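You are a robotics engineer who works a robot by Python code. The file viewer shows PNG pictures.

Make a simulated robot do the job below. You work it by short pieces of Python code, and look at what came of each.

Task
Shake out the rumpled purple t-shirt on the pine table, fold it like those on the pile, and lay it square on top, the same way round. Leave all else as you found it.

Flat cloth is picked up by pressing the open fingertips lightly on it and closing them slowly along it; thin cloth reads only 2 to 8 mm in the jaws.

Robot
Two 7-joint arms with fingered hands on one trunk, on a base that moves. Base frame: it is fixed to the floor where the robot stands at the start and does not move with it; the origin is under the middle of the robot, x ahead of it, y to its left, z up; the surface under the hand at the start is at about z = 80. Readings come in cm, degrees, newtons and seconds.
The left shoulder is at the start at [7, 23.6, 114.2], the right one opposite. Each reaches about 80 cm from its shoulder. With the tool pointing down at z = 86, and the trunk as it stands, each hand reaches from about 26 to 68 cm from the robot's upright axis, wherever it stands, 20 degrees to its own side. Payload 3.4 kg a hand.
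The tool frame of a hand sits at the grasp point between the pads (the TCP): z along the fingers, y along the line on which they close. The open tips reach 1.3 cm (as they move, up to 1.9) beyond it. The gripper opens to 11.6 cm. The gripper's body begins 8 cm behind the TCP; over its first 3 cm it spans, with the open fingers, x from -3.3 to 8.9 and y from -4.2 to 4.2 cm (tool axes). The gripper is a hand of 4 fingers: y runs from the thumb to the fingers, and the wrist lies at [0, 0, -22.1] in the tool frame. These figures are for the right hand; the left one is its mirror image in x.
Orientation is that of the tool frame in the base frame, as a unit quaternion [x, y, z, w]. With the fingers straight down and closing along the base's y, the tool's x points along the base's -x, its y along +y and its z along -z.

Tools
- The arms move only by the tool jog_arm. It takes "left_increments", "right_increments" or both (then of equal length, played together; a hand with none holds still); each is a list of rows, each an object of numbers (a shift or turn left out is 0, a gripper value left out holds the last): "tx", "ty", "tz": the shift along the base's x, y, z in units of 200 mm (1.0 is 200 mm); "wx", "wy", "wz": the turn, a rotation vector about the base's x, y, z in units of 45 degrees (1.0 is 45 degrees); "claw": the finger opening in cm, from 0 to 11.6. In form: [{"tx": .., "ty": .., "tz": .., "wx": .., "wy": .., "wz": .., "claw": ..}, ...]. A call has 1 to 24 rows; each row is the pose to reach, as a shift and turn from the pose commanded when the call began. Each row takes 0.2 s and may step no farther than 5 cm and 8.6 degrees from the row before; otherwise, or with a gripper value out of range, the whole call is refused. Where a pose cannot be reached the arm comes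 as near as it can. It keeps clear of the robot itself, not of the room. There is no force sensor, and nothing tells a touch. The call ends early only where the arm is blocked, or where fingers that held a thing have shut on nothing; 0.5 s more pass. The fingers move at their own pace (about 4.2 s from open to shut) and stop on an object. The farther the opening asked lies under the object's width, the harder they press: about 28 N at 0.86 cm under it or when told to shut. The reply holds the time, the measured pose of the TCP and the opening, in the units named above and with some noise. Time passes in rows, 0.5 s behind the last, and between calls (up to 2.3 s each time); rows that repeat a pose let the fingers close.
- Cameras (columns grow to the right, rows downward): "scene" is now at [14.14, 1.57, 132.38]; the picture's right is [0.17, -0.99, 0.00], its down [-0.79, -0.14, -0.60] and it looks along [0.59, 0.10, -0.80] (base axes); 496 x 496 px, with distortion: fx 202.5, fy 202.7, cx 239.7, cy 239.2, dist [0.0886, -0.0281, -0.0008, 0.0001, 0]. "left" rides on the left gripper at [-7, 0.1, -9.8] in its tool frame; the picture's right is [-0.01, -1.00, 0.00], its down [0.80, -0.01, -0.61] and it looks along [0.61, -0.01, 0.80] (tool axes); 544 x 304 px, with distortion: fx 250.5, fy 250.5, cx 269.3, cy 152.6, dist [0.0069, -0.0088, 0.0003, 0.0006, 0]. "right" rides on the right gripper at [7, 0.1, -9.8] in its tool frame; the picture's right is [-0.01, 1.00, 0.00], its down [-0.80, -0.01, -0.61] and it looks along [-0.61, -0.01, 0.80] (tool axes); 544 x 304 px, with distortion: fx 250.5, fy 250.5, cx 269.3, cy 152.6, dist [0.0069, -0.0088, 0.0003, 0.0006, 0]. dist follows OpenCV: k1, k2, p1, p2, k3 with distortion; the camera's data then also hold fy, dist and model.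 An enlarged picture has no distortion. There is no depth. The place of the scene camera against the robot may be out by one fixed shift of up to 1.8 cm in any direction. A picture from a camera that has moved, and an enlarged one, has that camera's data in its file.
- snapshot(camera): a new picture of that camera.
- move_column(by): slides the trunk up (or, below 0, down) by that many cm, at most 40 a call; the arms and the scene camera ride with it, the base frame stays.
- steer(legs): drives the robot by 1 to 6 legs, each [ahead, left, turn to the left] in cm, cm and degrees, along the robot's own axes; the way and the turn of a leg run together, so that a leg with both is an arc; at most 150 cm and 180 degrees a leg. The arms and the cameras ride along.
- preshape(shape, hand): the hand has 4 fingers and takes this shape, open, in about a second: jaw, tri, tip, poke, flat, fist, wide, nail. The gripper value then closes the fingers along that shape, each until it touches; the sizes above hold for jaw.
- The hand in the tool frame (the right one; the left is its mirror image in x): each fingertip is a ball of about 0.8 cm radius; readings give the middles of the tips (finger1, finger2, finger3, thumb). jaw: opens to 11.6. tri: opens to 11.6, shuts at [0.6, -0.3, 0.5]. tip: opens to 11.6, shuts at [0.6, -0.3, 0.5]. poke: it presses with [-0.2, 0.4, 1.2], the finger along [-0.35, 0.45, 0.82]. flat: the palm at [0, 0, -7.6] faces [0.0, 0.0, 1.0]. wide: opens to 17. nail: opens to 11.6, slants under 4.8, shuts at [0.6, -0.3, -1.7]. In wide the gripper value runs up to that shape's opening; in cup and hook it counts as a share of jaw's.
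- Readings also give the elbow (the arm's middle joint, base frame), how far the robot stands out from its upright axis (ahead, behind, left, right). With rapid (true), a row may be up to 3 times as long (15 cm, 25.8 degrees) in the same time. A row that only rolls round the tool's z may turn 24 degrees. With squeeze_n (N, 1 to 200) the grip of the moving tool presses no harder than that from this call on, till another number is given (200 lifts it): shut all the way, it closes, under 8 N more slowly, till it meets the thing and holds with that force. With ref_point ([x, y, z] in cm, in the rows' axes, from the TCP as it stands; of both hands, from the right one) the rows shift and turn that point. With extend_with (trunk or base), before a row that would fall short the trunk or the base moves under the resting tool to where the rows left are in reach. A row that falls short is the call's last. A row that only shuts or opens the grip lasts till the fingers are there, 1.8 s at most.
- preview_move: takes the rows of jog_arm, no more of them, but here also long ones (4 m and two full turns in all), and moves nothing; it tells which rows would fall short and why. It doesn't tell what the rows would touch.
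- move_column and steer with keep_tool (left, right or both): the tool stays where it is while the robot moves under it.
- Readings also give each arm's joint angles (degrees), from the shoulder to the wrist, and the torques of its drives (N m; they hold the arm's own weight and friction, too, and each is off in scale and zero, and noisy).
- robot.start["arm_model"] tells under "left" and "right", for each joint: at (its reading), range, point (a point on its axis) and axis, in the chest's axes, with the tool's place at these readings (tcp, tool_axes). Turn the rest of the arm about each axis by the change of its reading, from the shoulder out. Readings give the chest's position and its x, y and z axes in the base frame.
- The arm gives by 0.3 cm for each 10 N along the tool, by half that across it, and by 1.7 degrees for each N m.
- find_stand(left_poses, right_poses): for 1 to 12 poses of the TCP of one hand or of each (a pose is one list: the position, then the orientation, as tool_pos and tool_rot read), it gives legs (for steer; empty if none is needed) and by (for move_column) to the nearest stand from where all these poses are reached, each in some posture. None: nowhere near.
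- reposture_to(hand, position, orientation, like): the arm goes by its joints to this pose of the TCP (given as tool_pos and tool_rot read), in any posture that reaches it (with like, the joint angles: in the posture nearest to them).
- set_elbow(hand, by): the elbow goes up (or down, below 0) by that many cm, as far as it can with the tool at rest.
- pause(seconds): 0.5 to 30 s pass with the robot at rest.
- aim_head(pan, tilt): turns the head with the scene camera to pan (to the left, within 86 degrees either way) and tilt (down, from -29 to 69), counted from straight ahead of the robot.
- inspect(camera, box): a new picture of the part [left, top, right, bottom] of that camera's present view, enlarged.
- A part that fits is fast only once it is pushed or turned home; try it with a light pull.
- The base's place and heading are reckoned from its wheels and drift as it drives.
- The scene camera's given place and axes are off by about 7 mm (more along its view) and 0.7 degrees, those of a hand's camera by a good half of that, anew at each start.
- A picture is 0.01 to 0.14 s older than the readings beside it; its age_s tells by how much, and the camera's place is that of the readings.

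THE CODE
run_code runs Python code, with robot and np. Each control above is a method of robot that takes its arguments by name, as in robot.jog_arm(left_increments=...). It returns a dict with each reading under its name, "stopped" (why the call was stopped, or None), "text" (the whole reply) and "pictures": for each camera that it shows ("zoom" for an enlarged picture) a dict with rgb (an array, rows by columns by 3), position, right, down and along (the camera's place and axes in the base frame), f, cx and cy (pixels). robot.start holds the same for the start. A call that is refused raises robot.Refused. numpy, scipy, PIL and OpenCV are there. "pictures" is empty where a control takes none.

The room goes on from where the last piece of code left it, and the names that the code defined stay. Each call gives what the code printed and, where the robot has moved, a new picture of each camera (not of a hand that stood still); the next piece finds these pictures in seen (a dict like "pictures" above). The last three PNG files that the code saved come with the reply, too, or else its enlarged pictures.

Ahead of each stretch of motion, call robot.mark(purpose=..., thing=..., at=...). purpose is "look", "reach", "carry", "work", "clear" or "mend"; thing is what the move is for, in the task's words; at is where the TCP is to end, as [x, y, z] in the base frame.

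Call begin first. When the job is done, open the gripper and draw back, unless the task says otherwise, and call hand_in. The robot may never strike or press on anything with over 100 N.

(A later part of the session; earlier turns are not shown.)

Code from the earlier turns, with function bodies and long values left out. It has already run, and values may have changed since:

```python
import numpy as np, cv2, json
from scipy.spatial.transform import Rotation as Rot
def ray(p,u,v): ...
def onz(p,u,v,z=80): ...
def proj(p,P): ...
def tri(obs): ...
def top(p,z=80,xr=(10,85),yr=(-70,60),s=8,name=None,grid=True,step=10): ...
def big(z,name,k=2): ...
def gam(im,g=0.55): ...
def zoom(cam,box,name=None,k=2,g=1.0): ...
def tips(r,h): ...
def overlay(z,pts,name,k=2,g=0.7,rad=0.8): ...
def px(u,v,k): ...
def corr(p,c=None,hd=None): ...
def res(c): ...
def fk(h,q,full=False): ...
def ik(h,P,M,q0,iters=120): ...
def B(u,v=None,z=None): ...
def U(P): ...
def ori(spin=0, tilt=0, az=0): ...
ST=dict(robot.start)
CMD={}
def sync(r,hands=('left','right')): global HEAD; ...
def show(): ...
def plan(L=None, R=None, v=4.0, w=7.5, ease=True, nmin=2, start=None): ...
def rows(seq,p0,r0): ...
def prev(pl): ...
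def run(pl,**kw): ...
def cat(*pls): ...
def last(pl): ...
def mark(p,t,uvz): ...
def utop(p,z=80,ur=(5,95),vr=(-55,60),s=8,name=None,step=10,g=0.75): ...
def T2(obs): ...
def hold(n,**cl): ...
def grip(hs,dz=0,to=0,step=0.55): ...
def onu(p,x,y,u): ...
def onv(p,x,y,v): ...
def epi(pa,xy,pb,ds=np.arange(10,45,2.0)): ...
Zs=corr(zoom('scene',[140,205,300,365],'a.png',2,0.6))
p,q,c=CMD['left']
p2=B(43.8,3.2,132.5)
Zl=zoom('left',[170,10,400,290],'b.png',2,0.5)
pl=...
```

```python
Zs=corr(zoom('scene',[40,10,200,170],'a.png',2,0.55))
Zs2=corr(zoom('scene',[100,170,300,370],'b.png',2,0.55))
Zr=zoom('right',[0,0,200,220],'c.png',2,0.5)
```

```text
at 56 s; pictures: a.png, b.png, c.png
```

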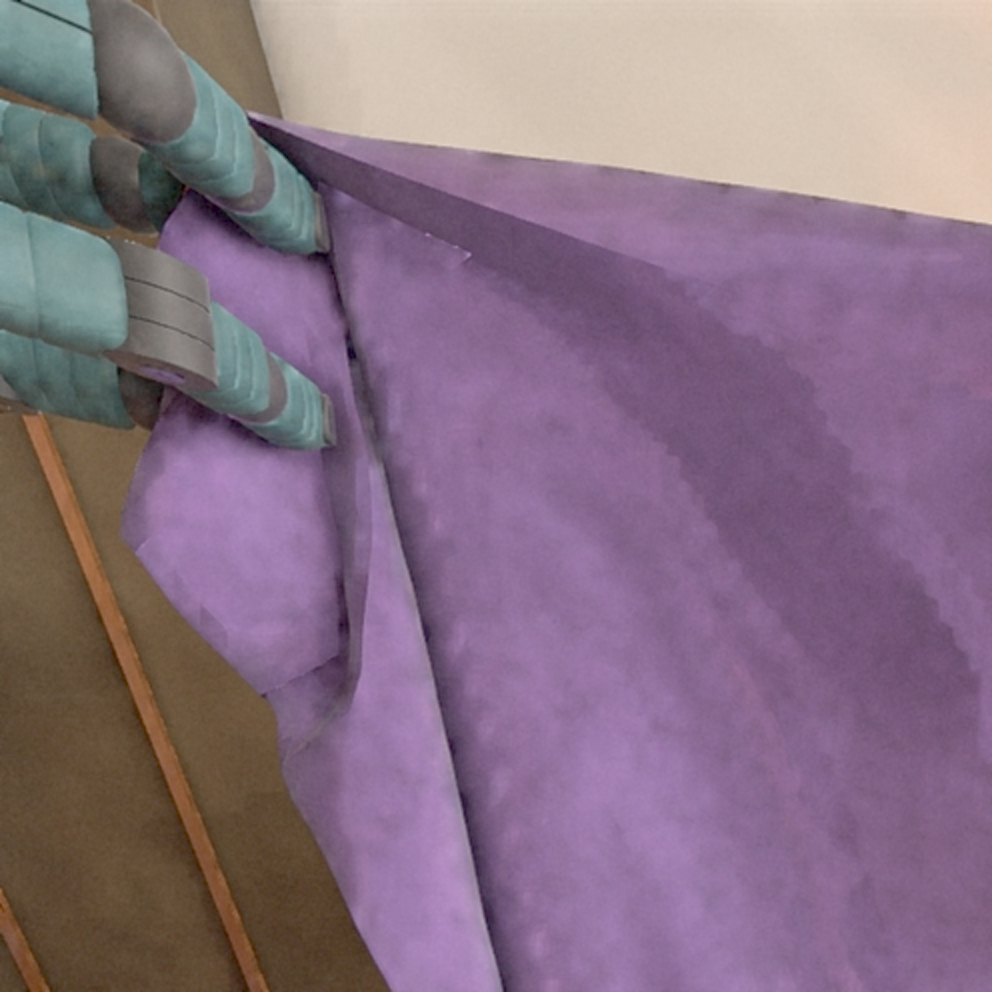

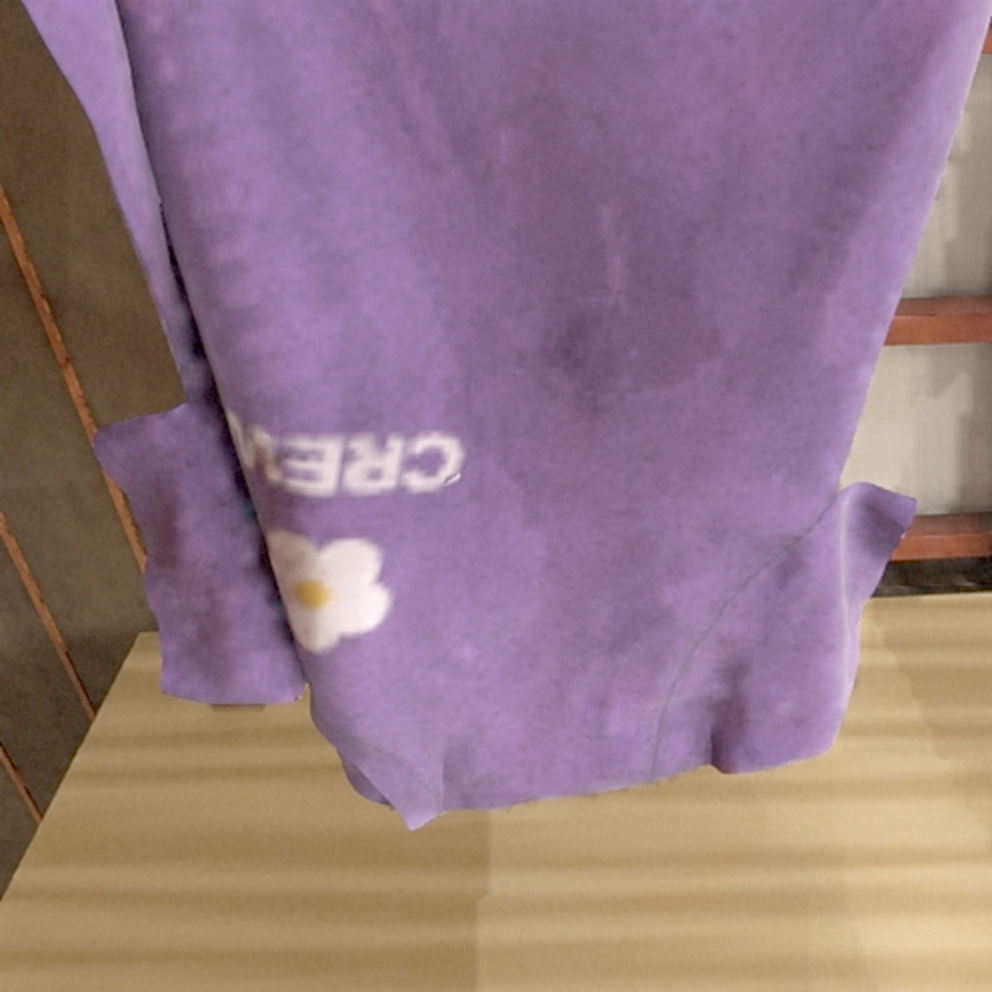

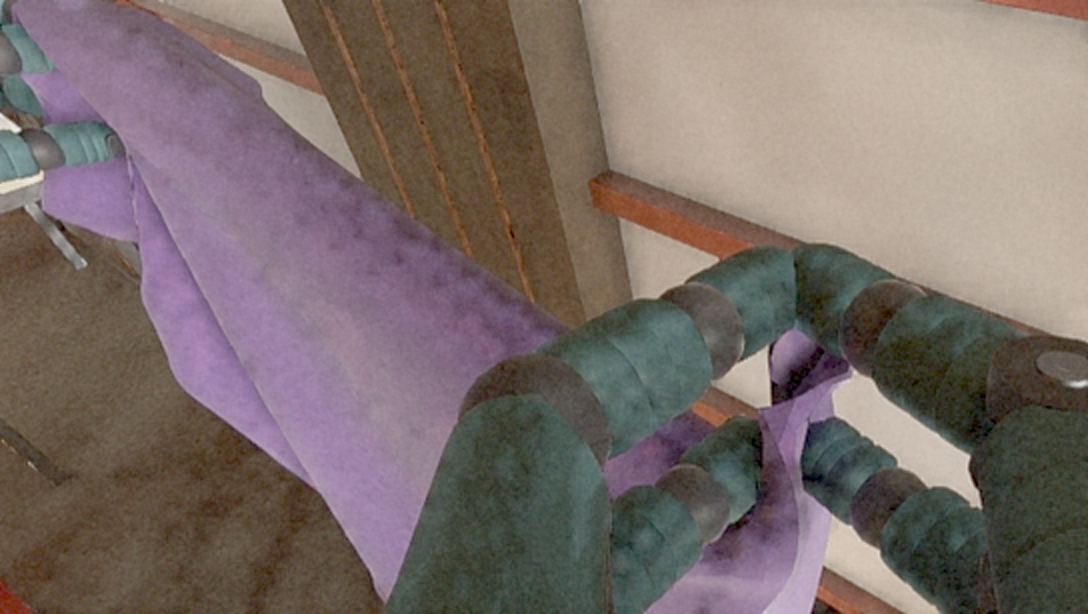

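```python
c=corr(seen['scene'])
for n,xy in dict(flower=(313,595),armpit=(838,490),cuffR_top=(915,500),cuffR_bot=(835,750),shoulder=(655,780),neck=(415,828),cuffL_top=(97,440),cuffL_bot=(163,693)).items():
    print(n,onu(Zs2,*px(*xy,2),56).round(1))
print(onu(c,335,68,56.5),U(tips(ST,'right')).round(1),U(tips(ST,'left')).round(1))
Zl=zoom('left',[200,20,400,280],'a.png',2,0.5)
Zl=zoom('left',[300,0,544,160],'b.png',2,0.5)
```

```text
flower [ 56.   17.5 115.4]
armpit [ 56.   -9.6 121. ]
cuffR_top [ 56.  -13.6 120.1]
cuffR_bot [ 56.  -10.9 100.3]
shoulder [56.   0.1 98.4]
neck [56.  15.2 94.9]
cuffL_top [ 56.   25.2 125.9]
cuffL_bot [ 56.   27.  108.5]
[ 56.5        -16.63260013 159.25497589] [[ 57.  -15.  163.9]
 [ 56.5 -15.8 160.2]
 [ 55.6 -14.5 160.1]
 [ 56.5 -14.3 163.8]] [[ 56.6  20.2 161.9]
 [ 56.1  20.8 158.2]
 [ 55.1  19.6 158.3]
 [ 55.9  18.7 161.8]]
at 56 s; pictures: a.png, b.png
```

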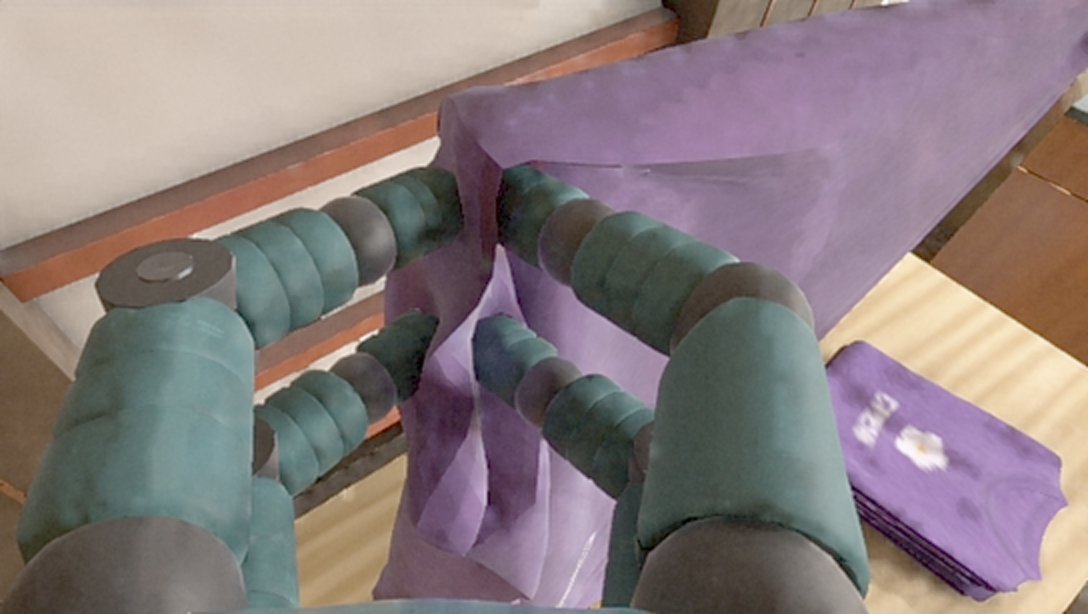

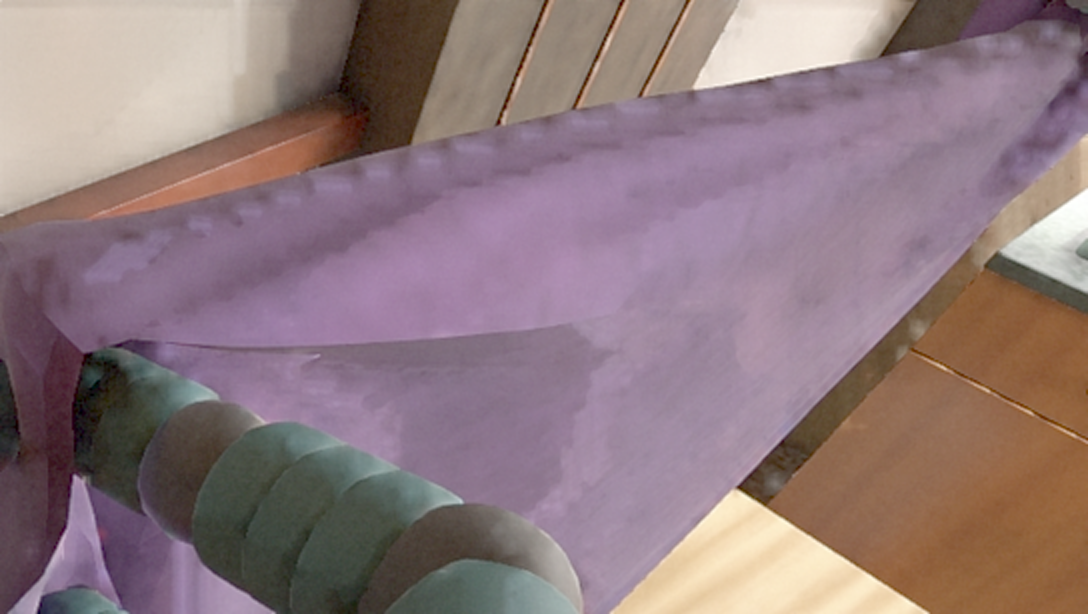

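```python
def qpath(h,seq,chest=None,q0=None,base=None):
    q=np.array(ST[h+'_joint angles'] if q0 is None else q0,float)
    b=ST['robot x, y, heading'] if base is None else base
    Rc=Rot.from_euler('z',b[2],degrees=True)
    cp=np.array([b[0],b[1],ST['chest position'][2] if chest is None else chest])+Rc.apply([0.64,0.17,0])
    out=[]
    for P,Q,c in seq:
        q,e=ik(h,Rc.inv().apply(P-cp),(Rc.inv()*Q).as_matrix(),q);out.append((q.round().astype(int).tolist(),round(e,1)))
    return out
plA=plan(L=[((78,14,152),ori(-25,80,-25),0)],R=[((78,-21,154),ori(205,82,25),0)],v=3)
plB=plan(L=[((74,14,142),ori(-30,78,-30),0),((48,14,110),ori(-70,62,-65),0),((27,14,87),ori(-115,35,-90),0)],
         R=[((74,-21,144),ori(210,80,30),0),((48,-21,111),ori(255,62,70),0),((27,-21,87),ori(305,40,90),0)],v=3.5,start=last(plA))
pl=cat(plA,plB)
prev(pl)
```

```text
38 rows; right hand would fall short: row 20, 21, 22, 23, 24 (row 20: joint 7 at its end (1 is at the shoulder); short by 5.7 cm and 9.0 degrees; another posture of the arm reaches the last pose; with extend_with the robot looks for a place from which the rows are in reach)
left fingertips at the last pose, as now bent (base frame): [[24.0, 16.8, 88.2], [25.4, 19.7, 86.2], [23.8, 20.0, 85.8], [22.5, 17.0, 87.6]]
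right fingertips at the last pose, as now bent (base frame): [[29.3, -14.3, 87.8], [32.1, -16.3, 86.1], [30.9, -17.1, 85.4], [28.7, -14.9, 87.5]]
at 56 s; pictures: scene
```

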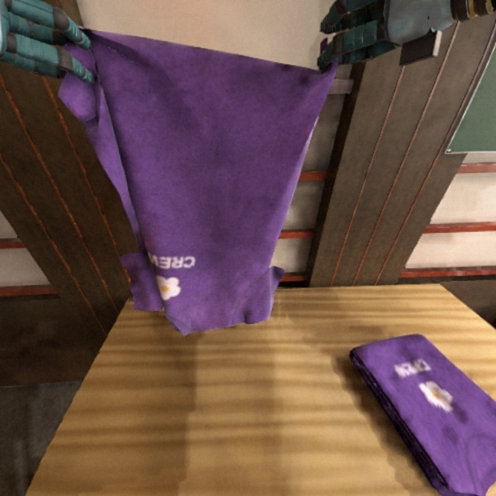

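```python
for sp,az in((275,75),(260,70),(245,60)):
    plB=plan(L=[((74,14,142),ori(-30,78,-30),0),((48,14,110),ori(-60,62,-60),0),((27,14,87),ori(-95,35,-80),0)],
         R=[((74,-21,144),ori(210,80,30),0),((48,-21,111),ori((210+sp)/2,62,55),0),((27,-21,87),ori(sp,40,az),0)],v=3.5,start=last(plA))
    pl=cat(plA,plB)
    r=prev(pl)
    if 'every row' in r['text']:break
print(sp)
```

```text
38 rows; right hand would fall short: row 22, 23, 24 (row 22: joint 7 at its end (1 is at the shoulder); short by 5.2 cm and 6.0 degrees; another posture of the arm reaches the last pose; with extend_with the robot looks for a place from which the rows are in reach)
left fingertips at the last pose, as now bent (base frame): [[24.6, 16.9, 88.3], [24.8, 20.0, 86.0], [23.1, 19.8, 85.9], [23.1, 16.7, 87.8]]
right fingertips at the last pose, as now bent (base frame): [[30.3, -14.0, 87.8], [31.6, -17.0, 85.8], [30.1, -17.2, 85.4], [29.4, -14.3, 87.7]]
38 rows; every row is in reach
left fingertips at the last pose, as now bent (base frame): [[24.6, 16.9, 88.3], [24.8, 20.0, 86.0], [23.1, 19.8, 85.9], [23.1, 16.7, 87.8]]
right fingertips at the last pose, as now bent (base frame): [[30.8, -14.1, 87.8], [31.2, -17.2, 85.7], [29.6, -17.1, 85.4], [29.9, -14.1, 87.8]]
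260
at 56 s; pictures: scene
```

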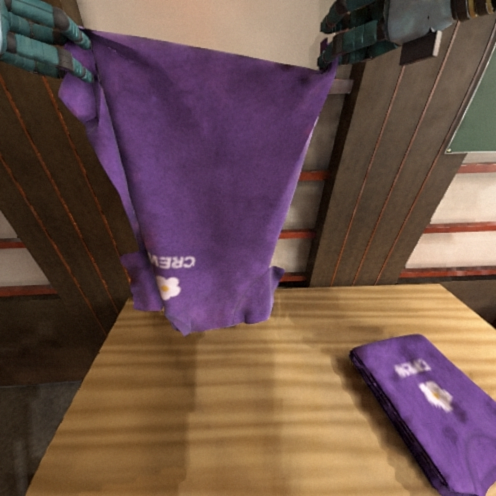

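```python
mark('work','lay the purple t-shirt out on the table',(27,14,87))
run(plA) and run(plB);show()
r=robot.aim_head(pan=0,tilt=58);sync(r,())
Zs=corr(zoom('scene',[120,150,380,410],'a.png',2,0.6))
```

```text
left uvz [26.8 13.9 87.1] z [ 0.1  -0.57 -0.82] y [ 0.99 -0.04  0.15] gap 1.46 q [22, 69, -80, 120, -121, 26, -137] tq [4.94, 6.22, 2.9, 4.38, -0.07, -0.28, 0.04] elb [ 12.  48. 123.]
right uvz [ 27.  -21.1  87. ] z [ 0.22  0.61 -0.76] y [ 0.97 -0.21  0.11] gap 0.0 q [-19, 76, -41, 116, -89, 17, -166] tq [2.02, 6.73, 3.46, 1.89, 0.14, -0.16, -0.01] elb [  7. -50. 125.]
t 68.4 base uv [ 0.2 -0.3] hd 0.2 chest z 134.1 stopped None
at 70 s; pictures: scene, right, left, a.png
```

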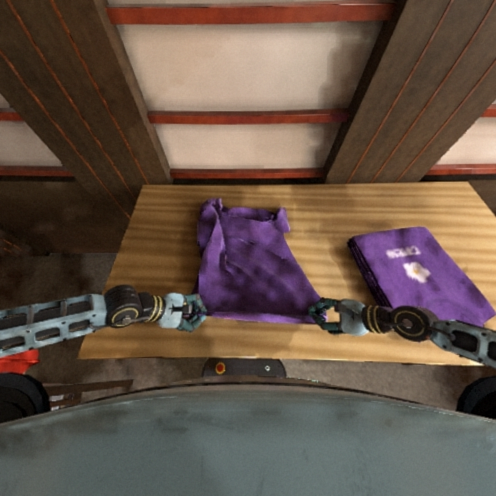

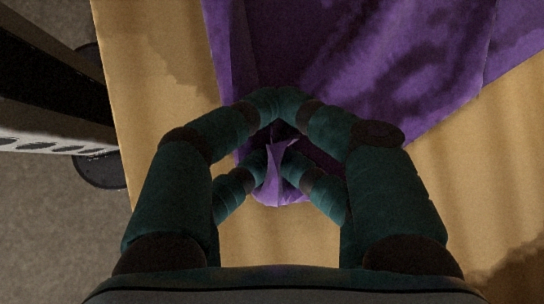

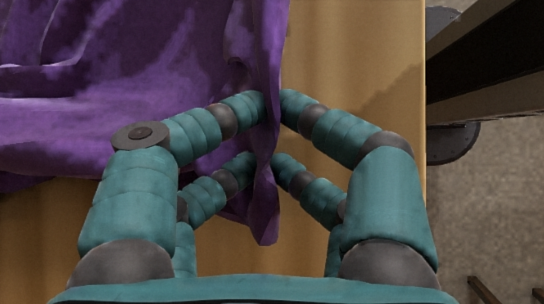

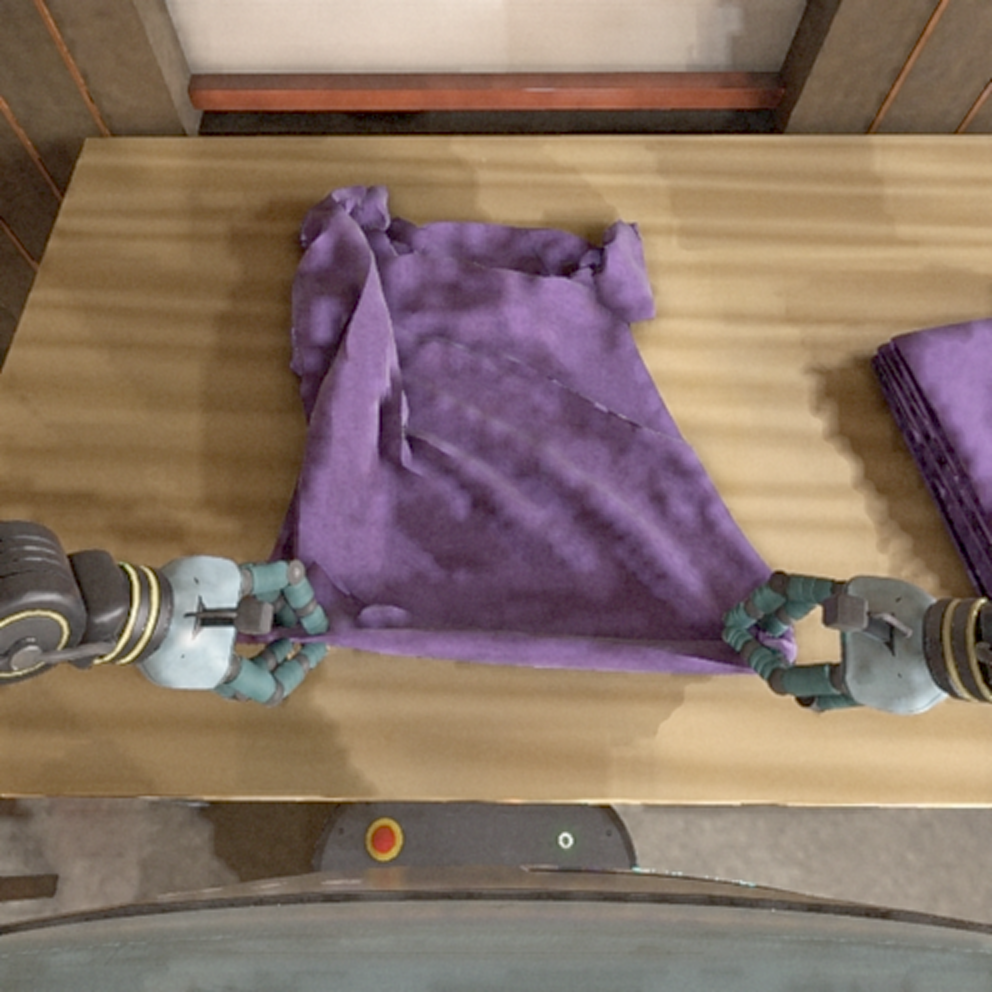

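```python
Zs=corr(zoom('scene',[175,260,260,345],'a.png',2,0.55))
Zl=zoom('left',[100,0,330,200],'b.png',2,0.55)
Zr=zoom('right',[170,0,400,220],'c.png',2,0.5)
```

```text
at 70 s; pictures: a.png, b.png, c.png
```

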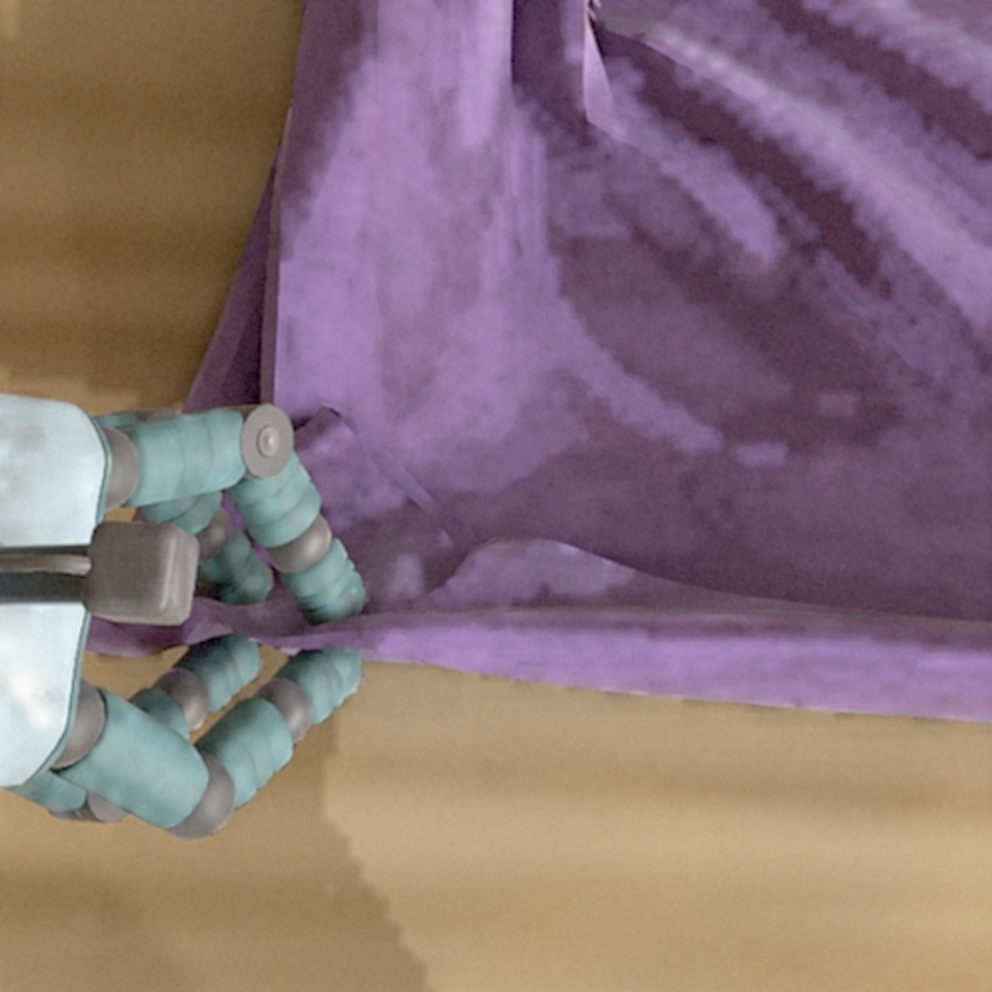

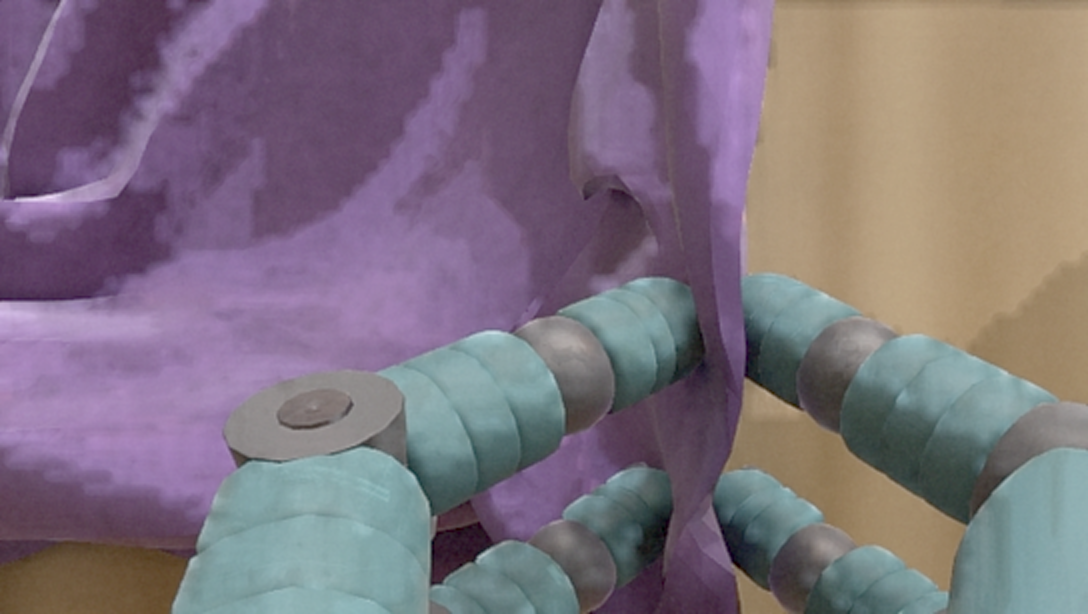

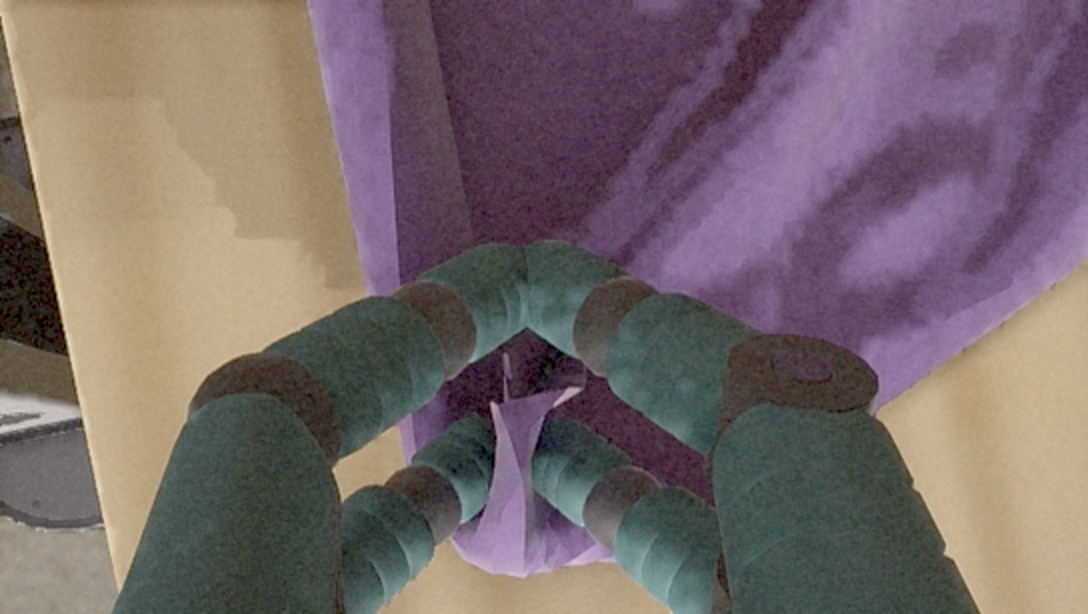

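```python
mark('clear','purple t-shirt',(28,25,97))
p,q,c=CMD['left']
pl=cat({'left':[(p+np.array([0,0,-1.]),q,5.0)]*1},{'left':[(p+np.array([0,0,-1.5]),q,5.0)]*3})
pl=cat(pl,plan(L=[((27,19,91),None,6),((28,25,97),ori(-90,15,-90),6)],start=last(pl),v=3))
run(pl);show()
Zs=corr(zoom('scene',[170,250,280,360],'a.png',2,0.55))
Zl=zoom('left',[130,0,400,200],'b.png',2,0.55)
```

```text
left uvz [27.8 24.9 97.1] z [ 0.   -0.26 -0.97] y [1. 0. 0.] gap 5.94 q [34, 89, -70, 136, -108, 55, -132] tq [3.94, 6.25, 3.57, 2.76, -0.09, -0.32, 0.04] elb [  9.  51. 132.]
right uvz [ 27.  -21.   87.1] z [ 0.22  0.61 -0.77] y [ 0.97 -0.21  0.11] gap 0.0 q [-19, 76, -41, 117, -89, 17, -165] tq [2.67, 6.79, 3.24, 2.81, 0.2, -0.15, 0.05] elb [  7. -50. 125.]
t 73.1 base uv [ 0.2 -0.3] hd 0.2 chest z 134.1 stopped None
at 73 s; pictures: scene, left, a.png, b.png
```

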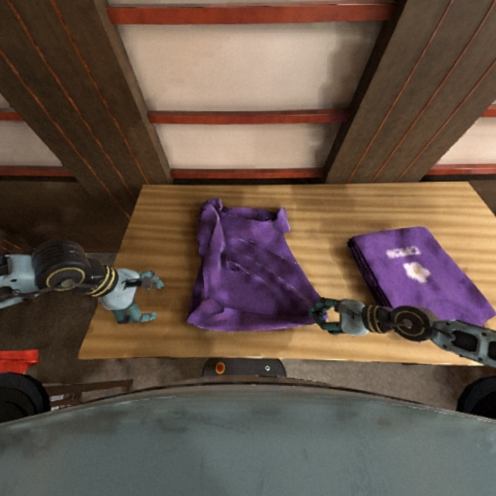

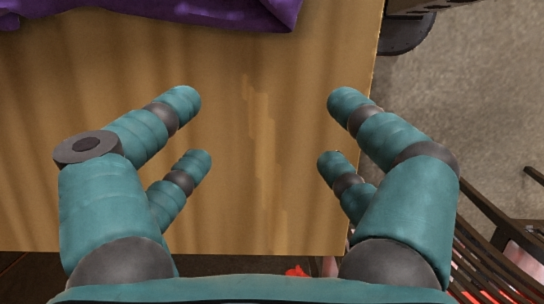

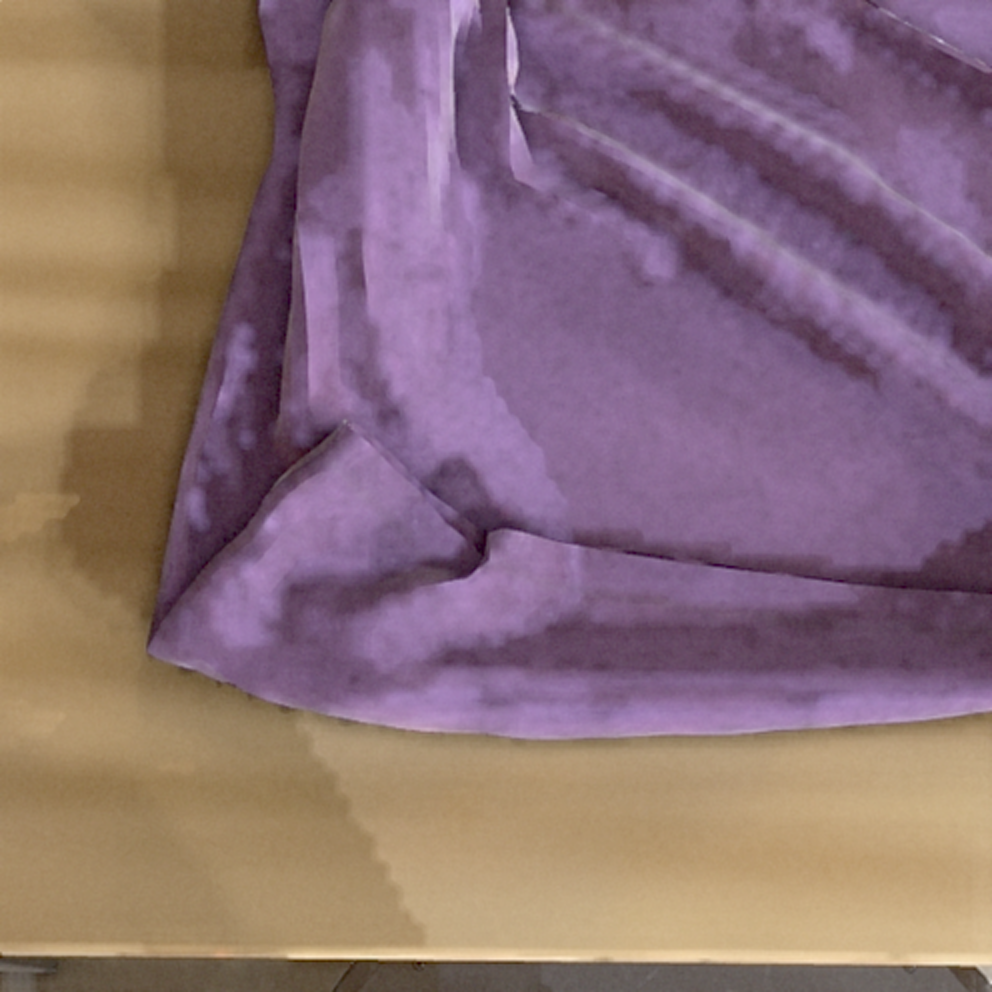

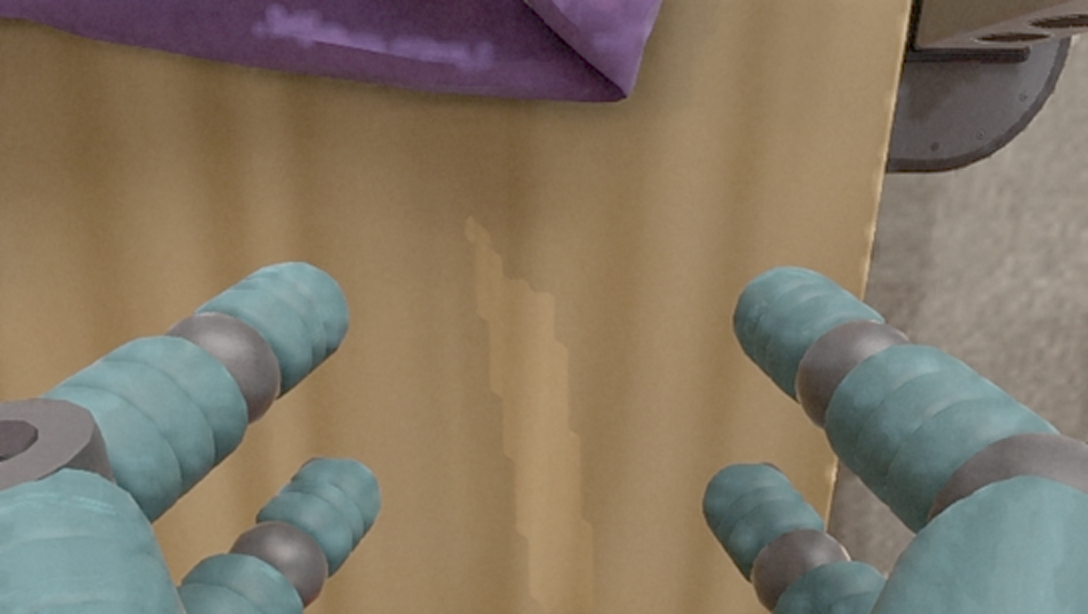

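```python
C=U(onz(Zs,*px(347,422,2),82.3));print(C, U(onz(Zs,*px(150,655,2),80.5)),U(onz(Zs,*px(485,548,2),82)))
Zs_old=Zs
mark('reach','left hem corner of the purple t-shirt',(C[0]-1,C[1],90))
run(plan(L=[((C[0]-1,C[1]+1,90),ori(-90,22,-90),4.5)],v=3));show()
Zl=zoom('left',[150,0,400,200],'b.png',2,0.55)
```

```text
[33.11315137 11.89223808 82.3       ] [25.2323096  18.51649895 80.5       ] [28.66322868  6.5681693  82.        ]
left uvz [32.  12.8 90.1] z [-0.01 -0.37 -0.93] y [ 1.   -0.   -0.01] gap 4.45 q [34, 58, -75, 119, -120, 56, -123] tq [6.94, 3.76, 4.19, 4.12, 0.05, -0.39, 0.04] elb [ 17.  45. 121.]
right uvz [ 27.  -21.1  87.1] z [ 0.22  0.61 -0.77] y [ 0.97 -0.21  0.11] gap 0.0 q [-19, 76, -41, 117, -89, 17, -166] tq [2.34, 6.83, 3.29, 2.65, 0.19, -0.14, 0.05] elb [  7. -50. 125.]
t 75.9 base uv [ 0.2 -0.3] hd 0.2 chest z 134.13 stopped None
at 76 s; pictures: scene, left, b.png
```

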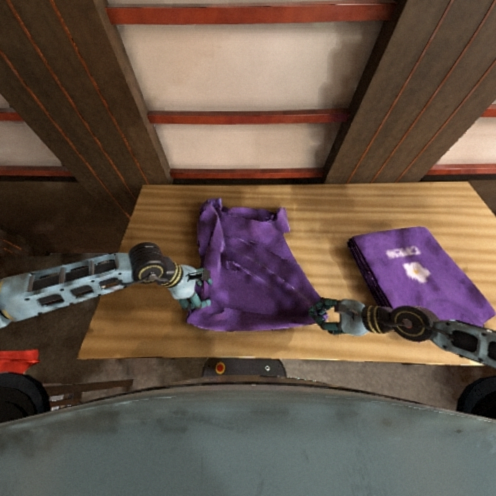

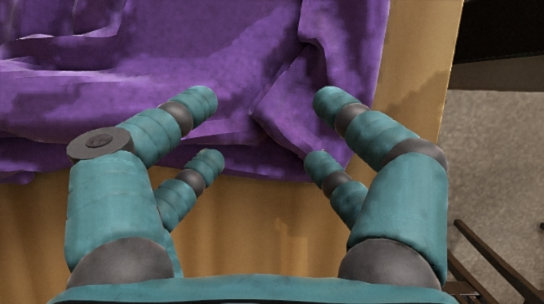

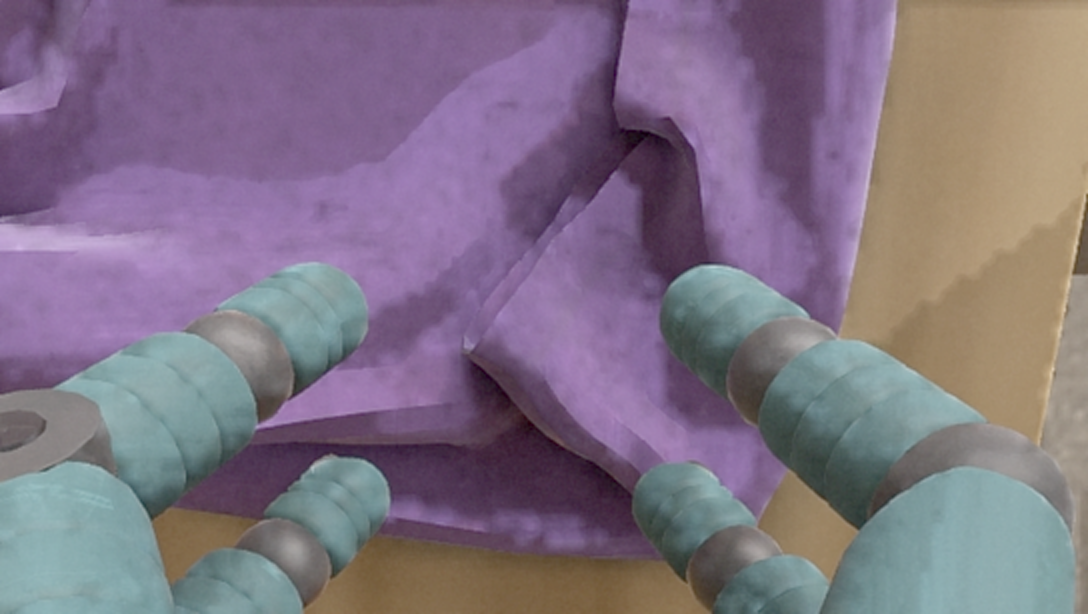

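```python
print('corner',T2([(Zs_old,*px(347,422,2)),(Zl,*px(466,350,2))]))
print('kink',T2([(Zs_old,*px(492,530,2)),(Zl,*px(616,105,2))]))
print('kink2',T2([(Zs_old,*px(470,573,2)),(Zl,*px(692,152,2))]))
print('body',T2([(Zs_old,*px(517,180,2)),(Zl,*px(58,105,2))]))
print('ridge',T2([(Zs_old,*px(278,445,2)),(Zl,*px(490,445,2))]))
utop(Zl,z=82.5,ur=(22,42),vr=(2,22),s=40,name='a.png',step=2,g=0.55)
utop(Zs_old,z=82.5,ur=(22,42),vr=(2,22),s=40,name='b.png',step=2,g=0.55)
```

```text
corner (array([33.7 , 12.41, 80.2 ]), [0.18, 0.18])
kink (array([29.72,  6.41, 80.4 ]), [0.08, 0.08])
kink2 (array([27.94,  7.33, 80.89]), [0.19, 0.19])
body (array([44.38,  6.23, 79.17]), [0.16, 0.16])
ridge (array([32.97, 15.09, 79.95]), [0.26, 0.26])
at 76 s; pictures: a.png, b.png
```

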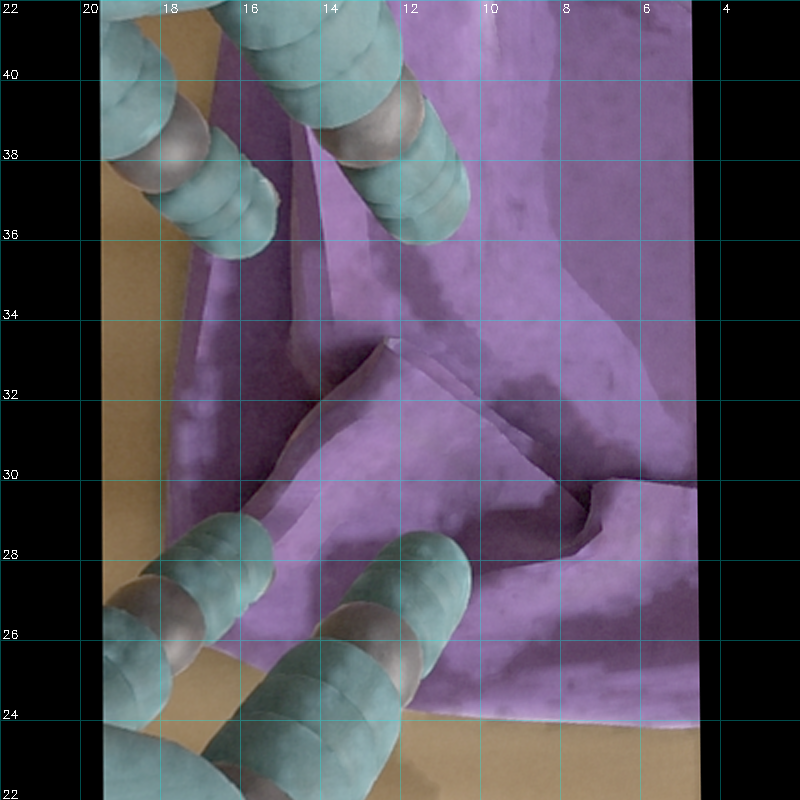

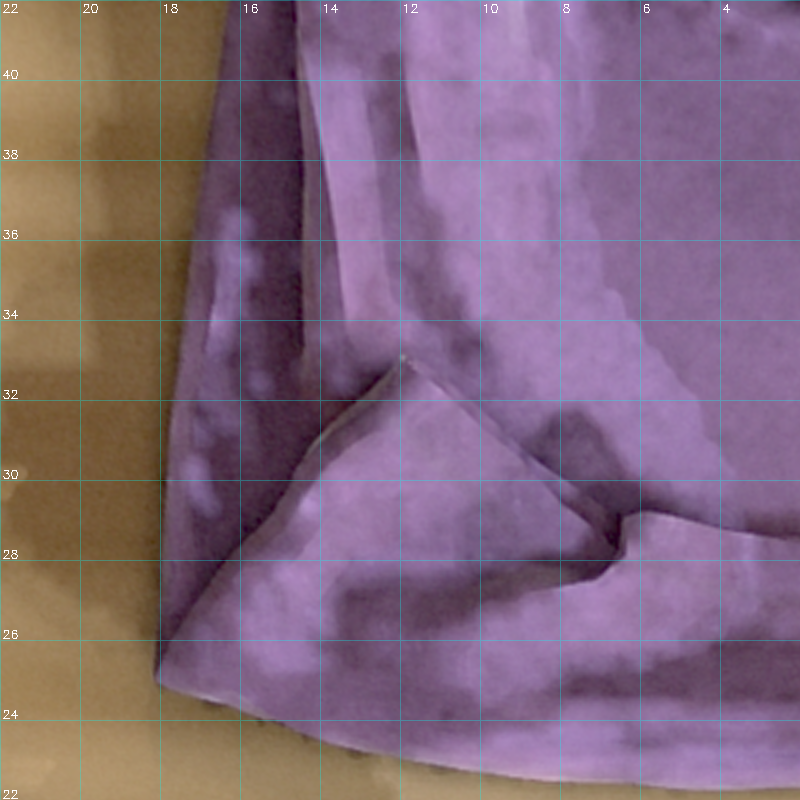

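```python
Zc1=zoom('scene',[160,255,240,335]);Zc2=zoom('scene',[290,280,370,360])
TL,TR=tips(ST,'left'),tips(ST,'right')
overlay(corr(Zc1),TL,'a.png');overlay(corr(Zc2),TR,'b.png')
Zc3=zoom('left',[150,40,400,260]);overlay(Zc3,TL,'c.png')
```

```text
at 76 s; pictures: a.png, b.png, c.png
```

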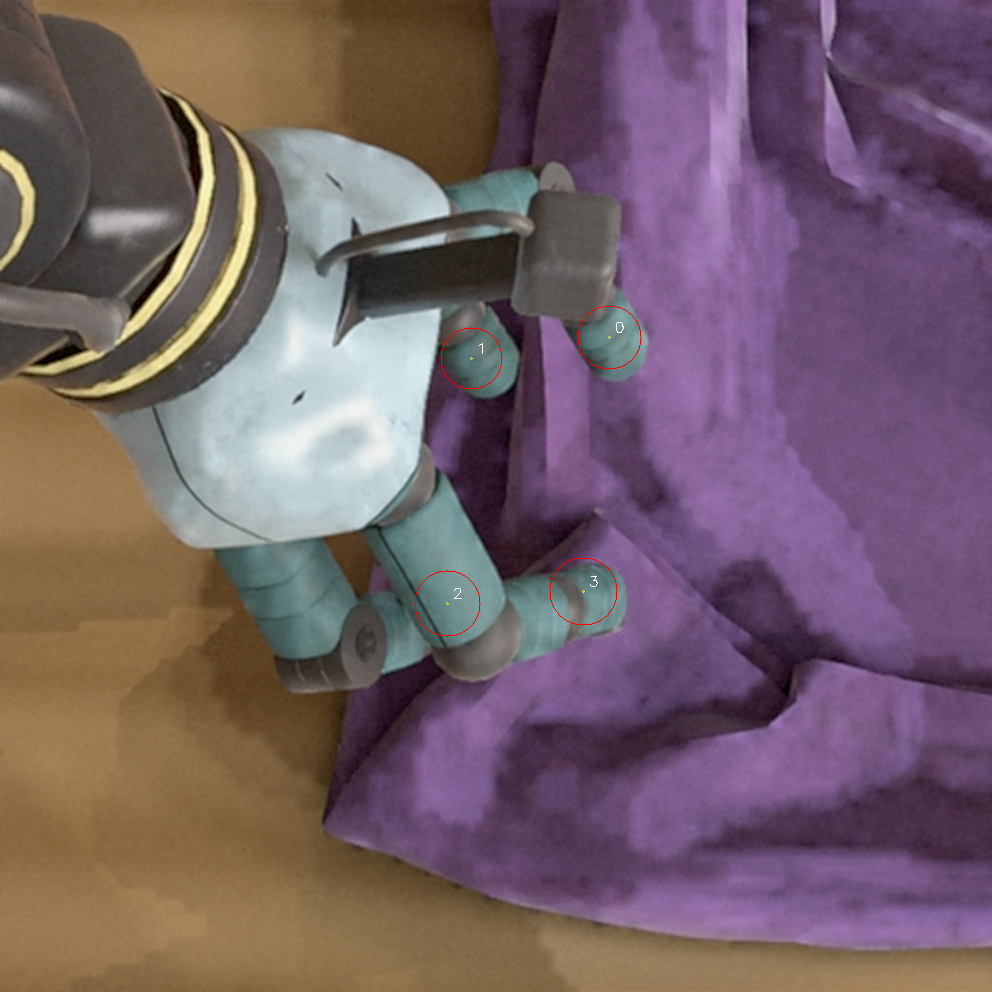

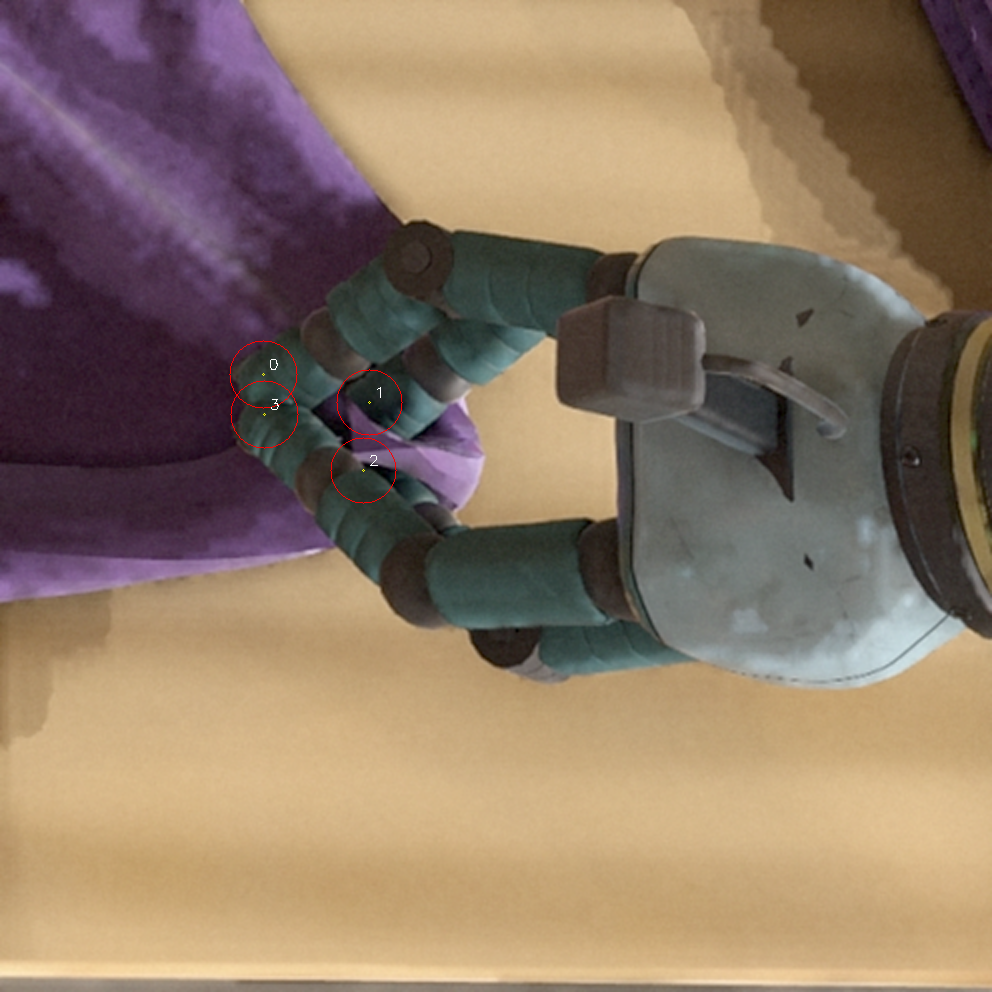

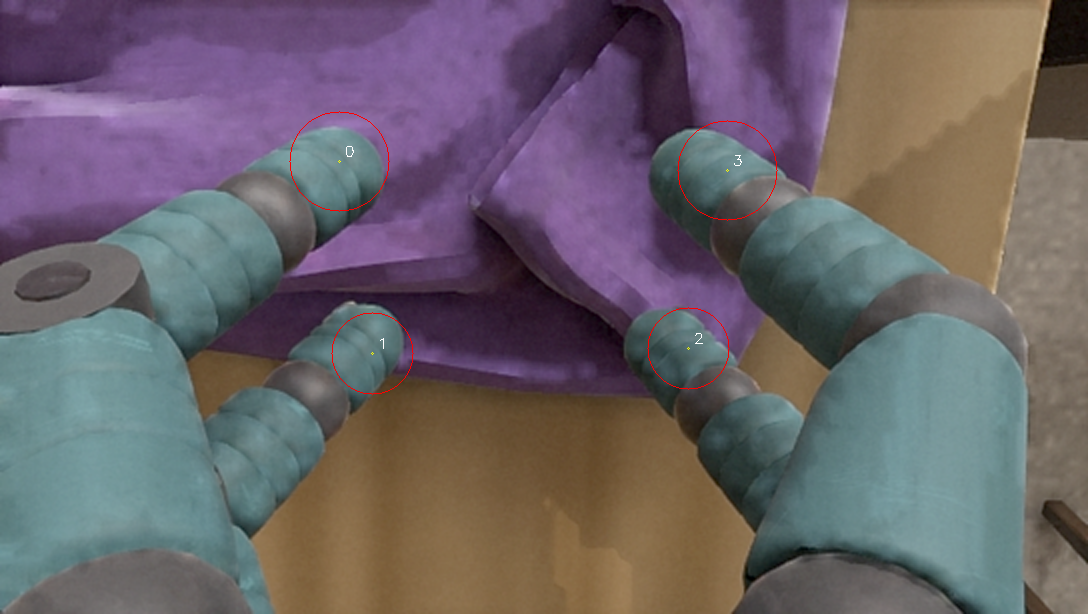

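```python
def tcp_for(h,tipc,Q,pair='low'):
    # tipc: uvz of the middle between a finger pair; pair 'low' = the pair away from the camera
    sx=(1.9 if h=='left' else -1.9)*(1 if pair=='low' else -1 if pair=='cam' else 0)
    return np.array(tipc,float)-U(Q.apply([sx,0,0.42]))
Q=ori(0,35,0)
t=tcp_for('left',(30.8,12.7,81.7),Q);print(t)
pl=plan(L=[(t+[0,0,2.0],Q,5.0)],v=3)
prev(pl)
mark('reach','left hem corner of the purple t-shirt',t)
run(pl);show()
Zl_b=Zl
Zl=zoom('left',[150,40,400,260],'b.png',2,0.55)
```

```text
[32.11548678 12.7        83.13383909]
15 rows; left hand would fall short: row 9, 10, 11, 12, 13, 14, 15 (row 9: joint 5 at its end (1 is at the shoulder); short by 0.5 cm and 9.0 degrees; another posture of the arm reaches the last pose; with extend_with the robot looks for a place from which the rows are in reach)
left fingertips at the last pose, as now bent (base frame): [[30.5, 21.3, 85.9], [27.5, 20.8, 83.7], [28.5, 14.9, 83.7], [31.6, 15.3, 85.9]]
left off by 2.51
STOP None ht_joint angles: [-18.6, 76.0, -40.8, 116.4, -89.1, 17.2, -165.6]
right_joint torques: [2.36, 7.21, 3.23, 2.68, 0.14, -0.14, 0.06]
right_elbow: [15.3, -47.7, 125.5]
left joints allow a turn about the tool's z of: [100.0, -280.0]
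trunk travel left (down, up): [-84.8, 9.2]
robot x, y, heading: [0.21, -0.23, 10.4]
stands out: [37.0, 26.0, 47.0, 57.0]
chest position: [0.19, 0.0, 134.16]
chest axes: [[0.9833, 0.1822, -0.0014], [-0.1822, 0.9833, 0.0002], [0.0015, 0.0, 1.0]]
head pan, tilt: [0.0, 58.0]
left uvz [32.1 12.8 87.6] z [ 0.37 -0.31 -0.88] y [0.7  0.72 0.04] gap 4.68 q [-20, 38, -31, 124, -164, 56, -91] tq [2.1, 2.66, 1.24, 6.64, -0.31, -0.44, 0.1] elb [  1.  39. 112.]
right uvz [ 27.  -21.1  87. ] z [ 0.22  0.61 -0.77] y [ 0.97 -0.21  0.11] gap 0.0 q [-19, 76, -41, 116, -89, 17, -166] tq [2.36, 7.21, 3.23, 2.68, 0.14, -0.14, 0.06] elb [  7. -50. 125.]
t 78.3 base uv [ 0.2 -0.3] hd 0.2 chest z 134.16 stopped None
at 78 s; pictures: scene, left, b.png
```

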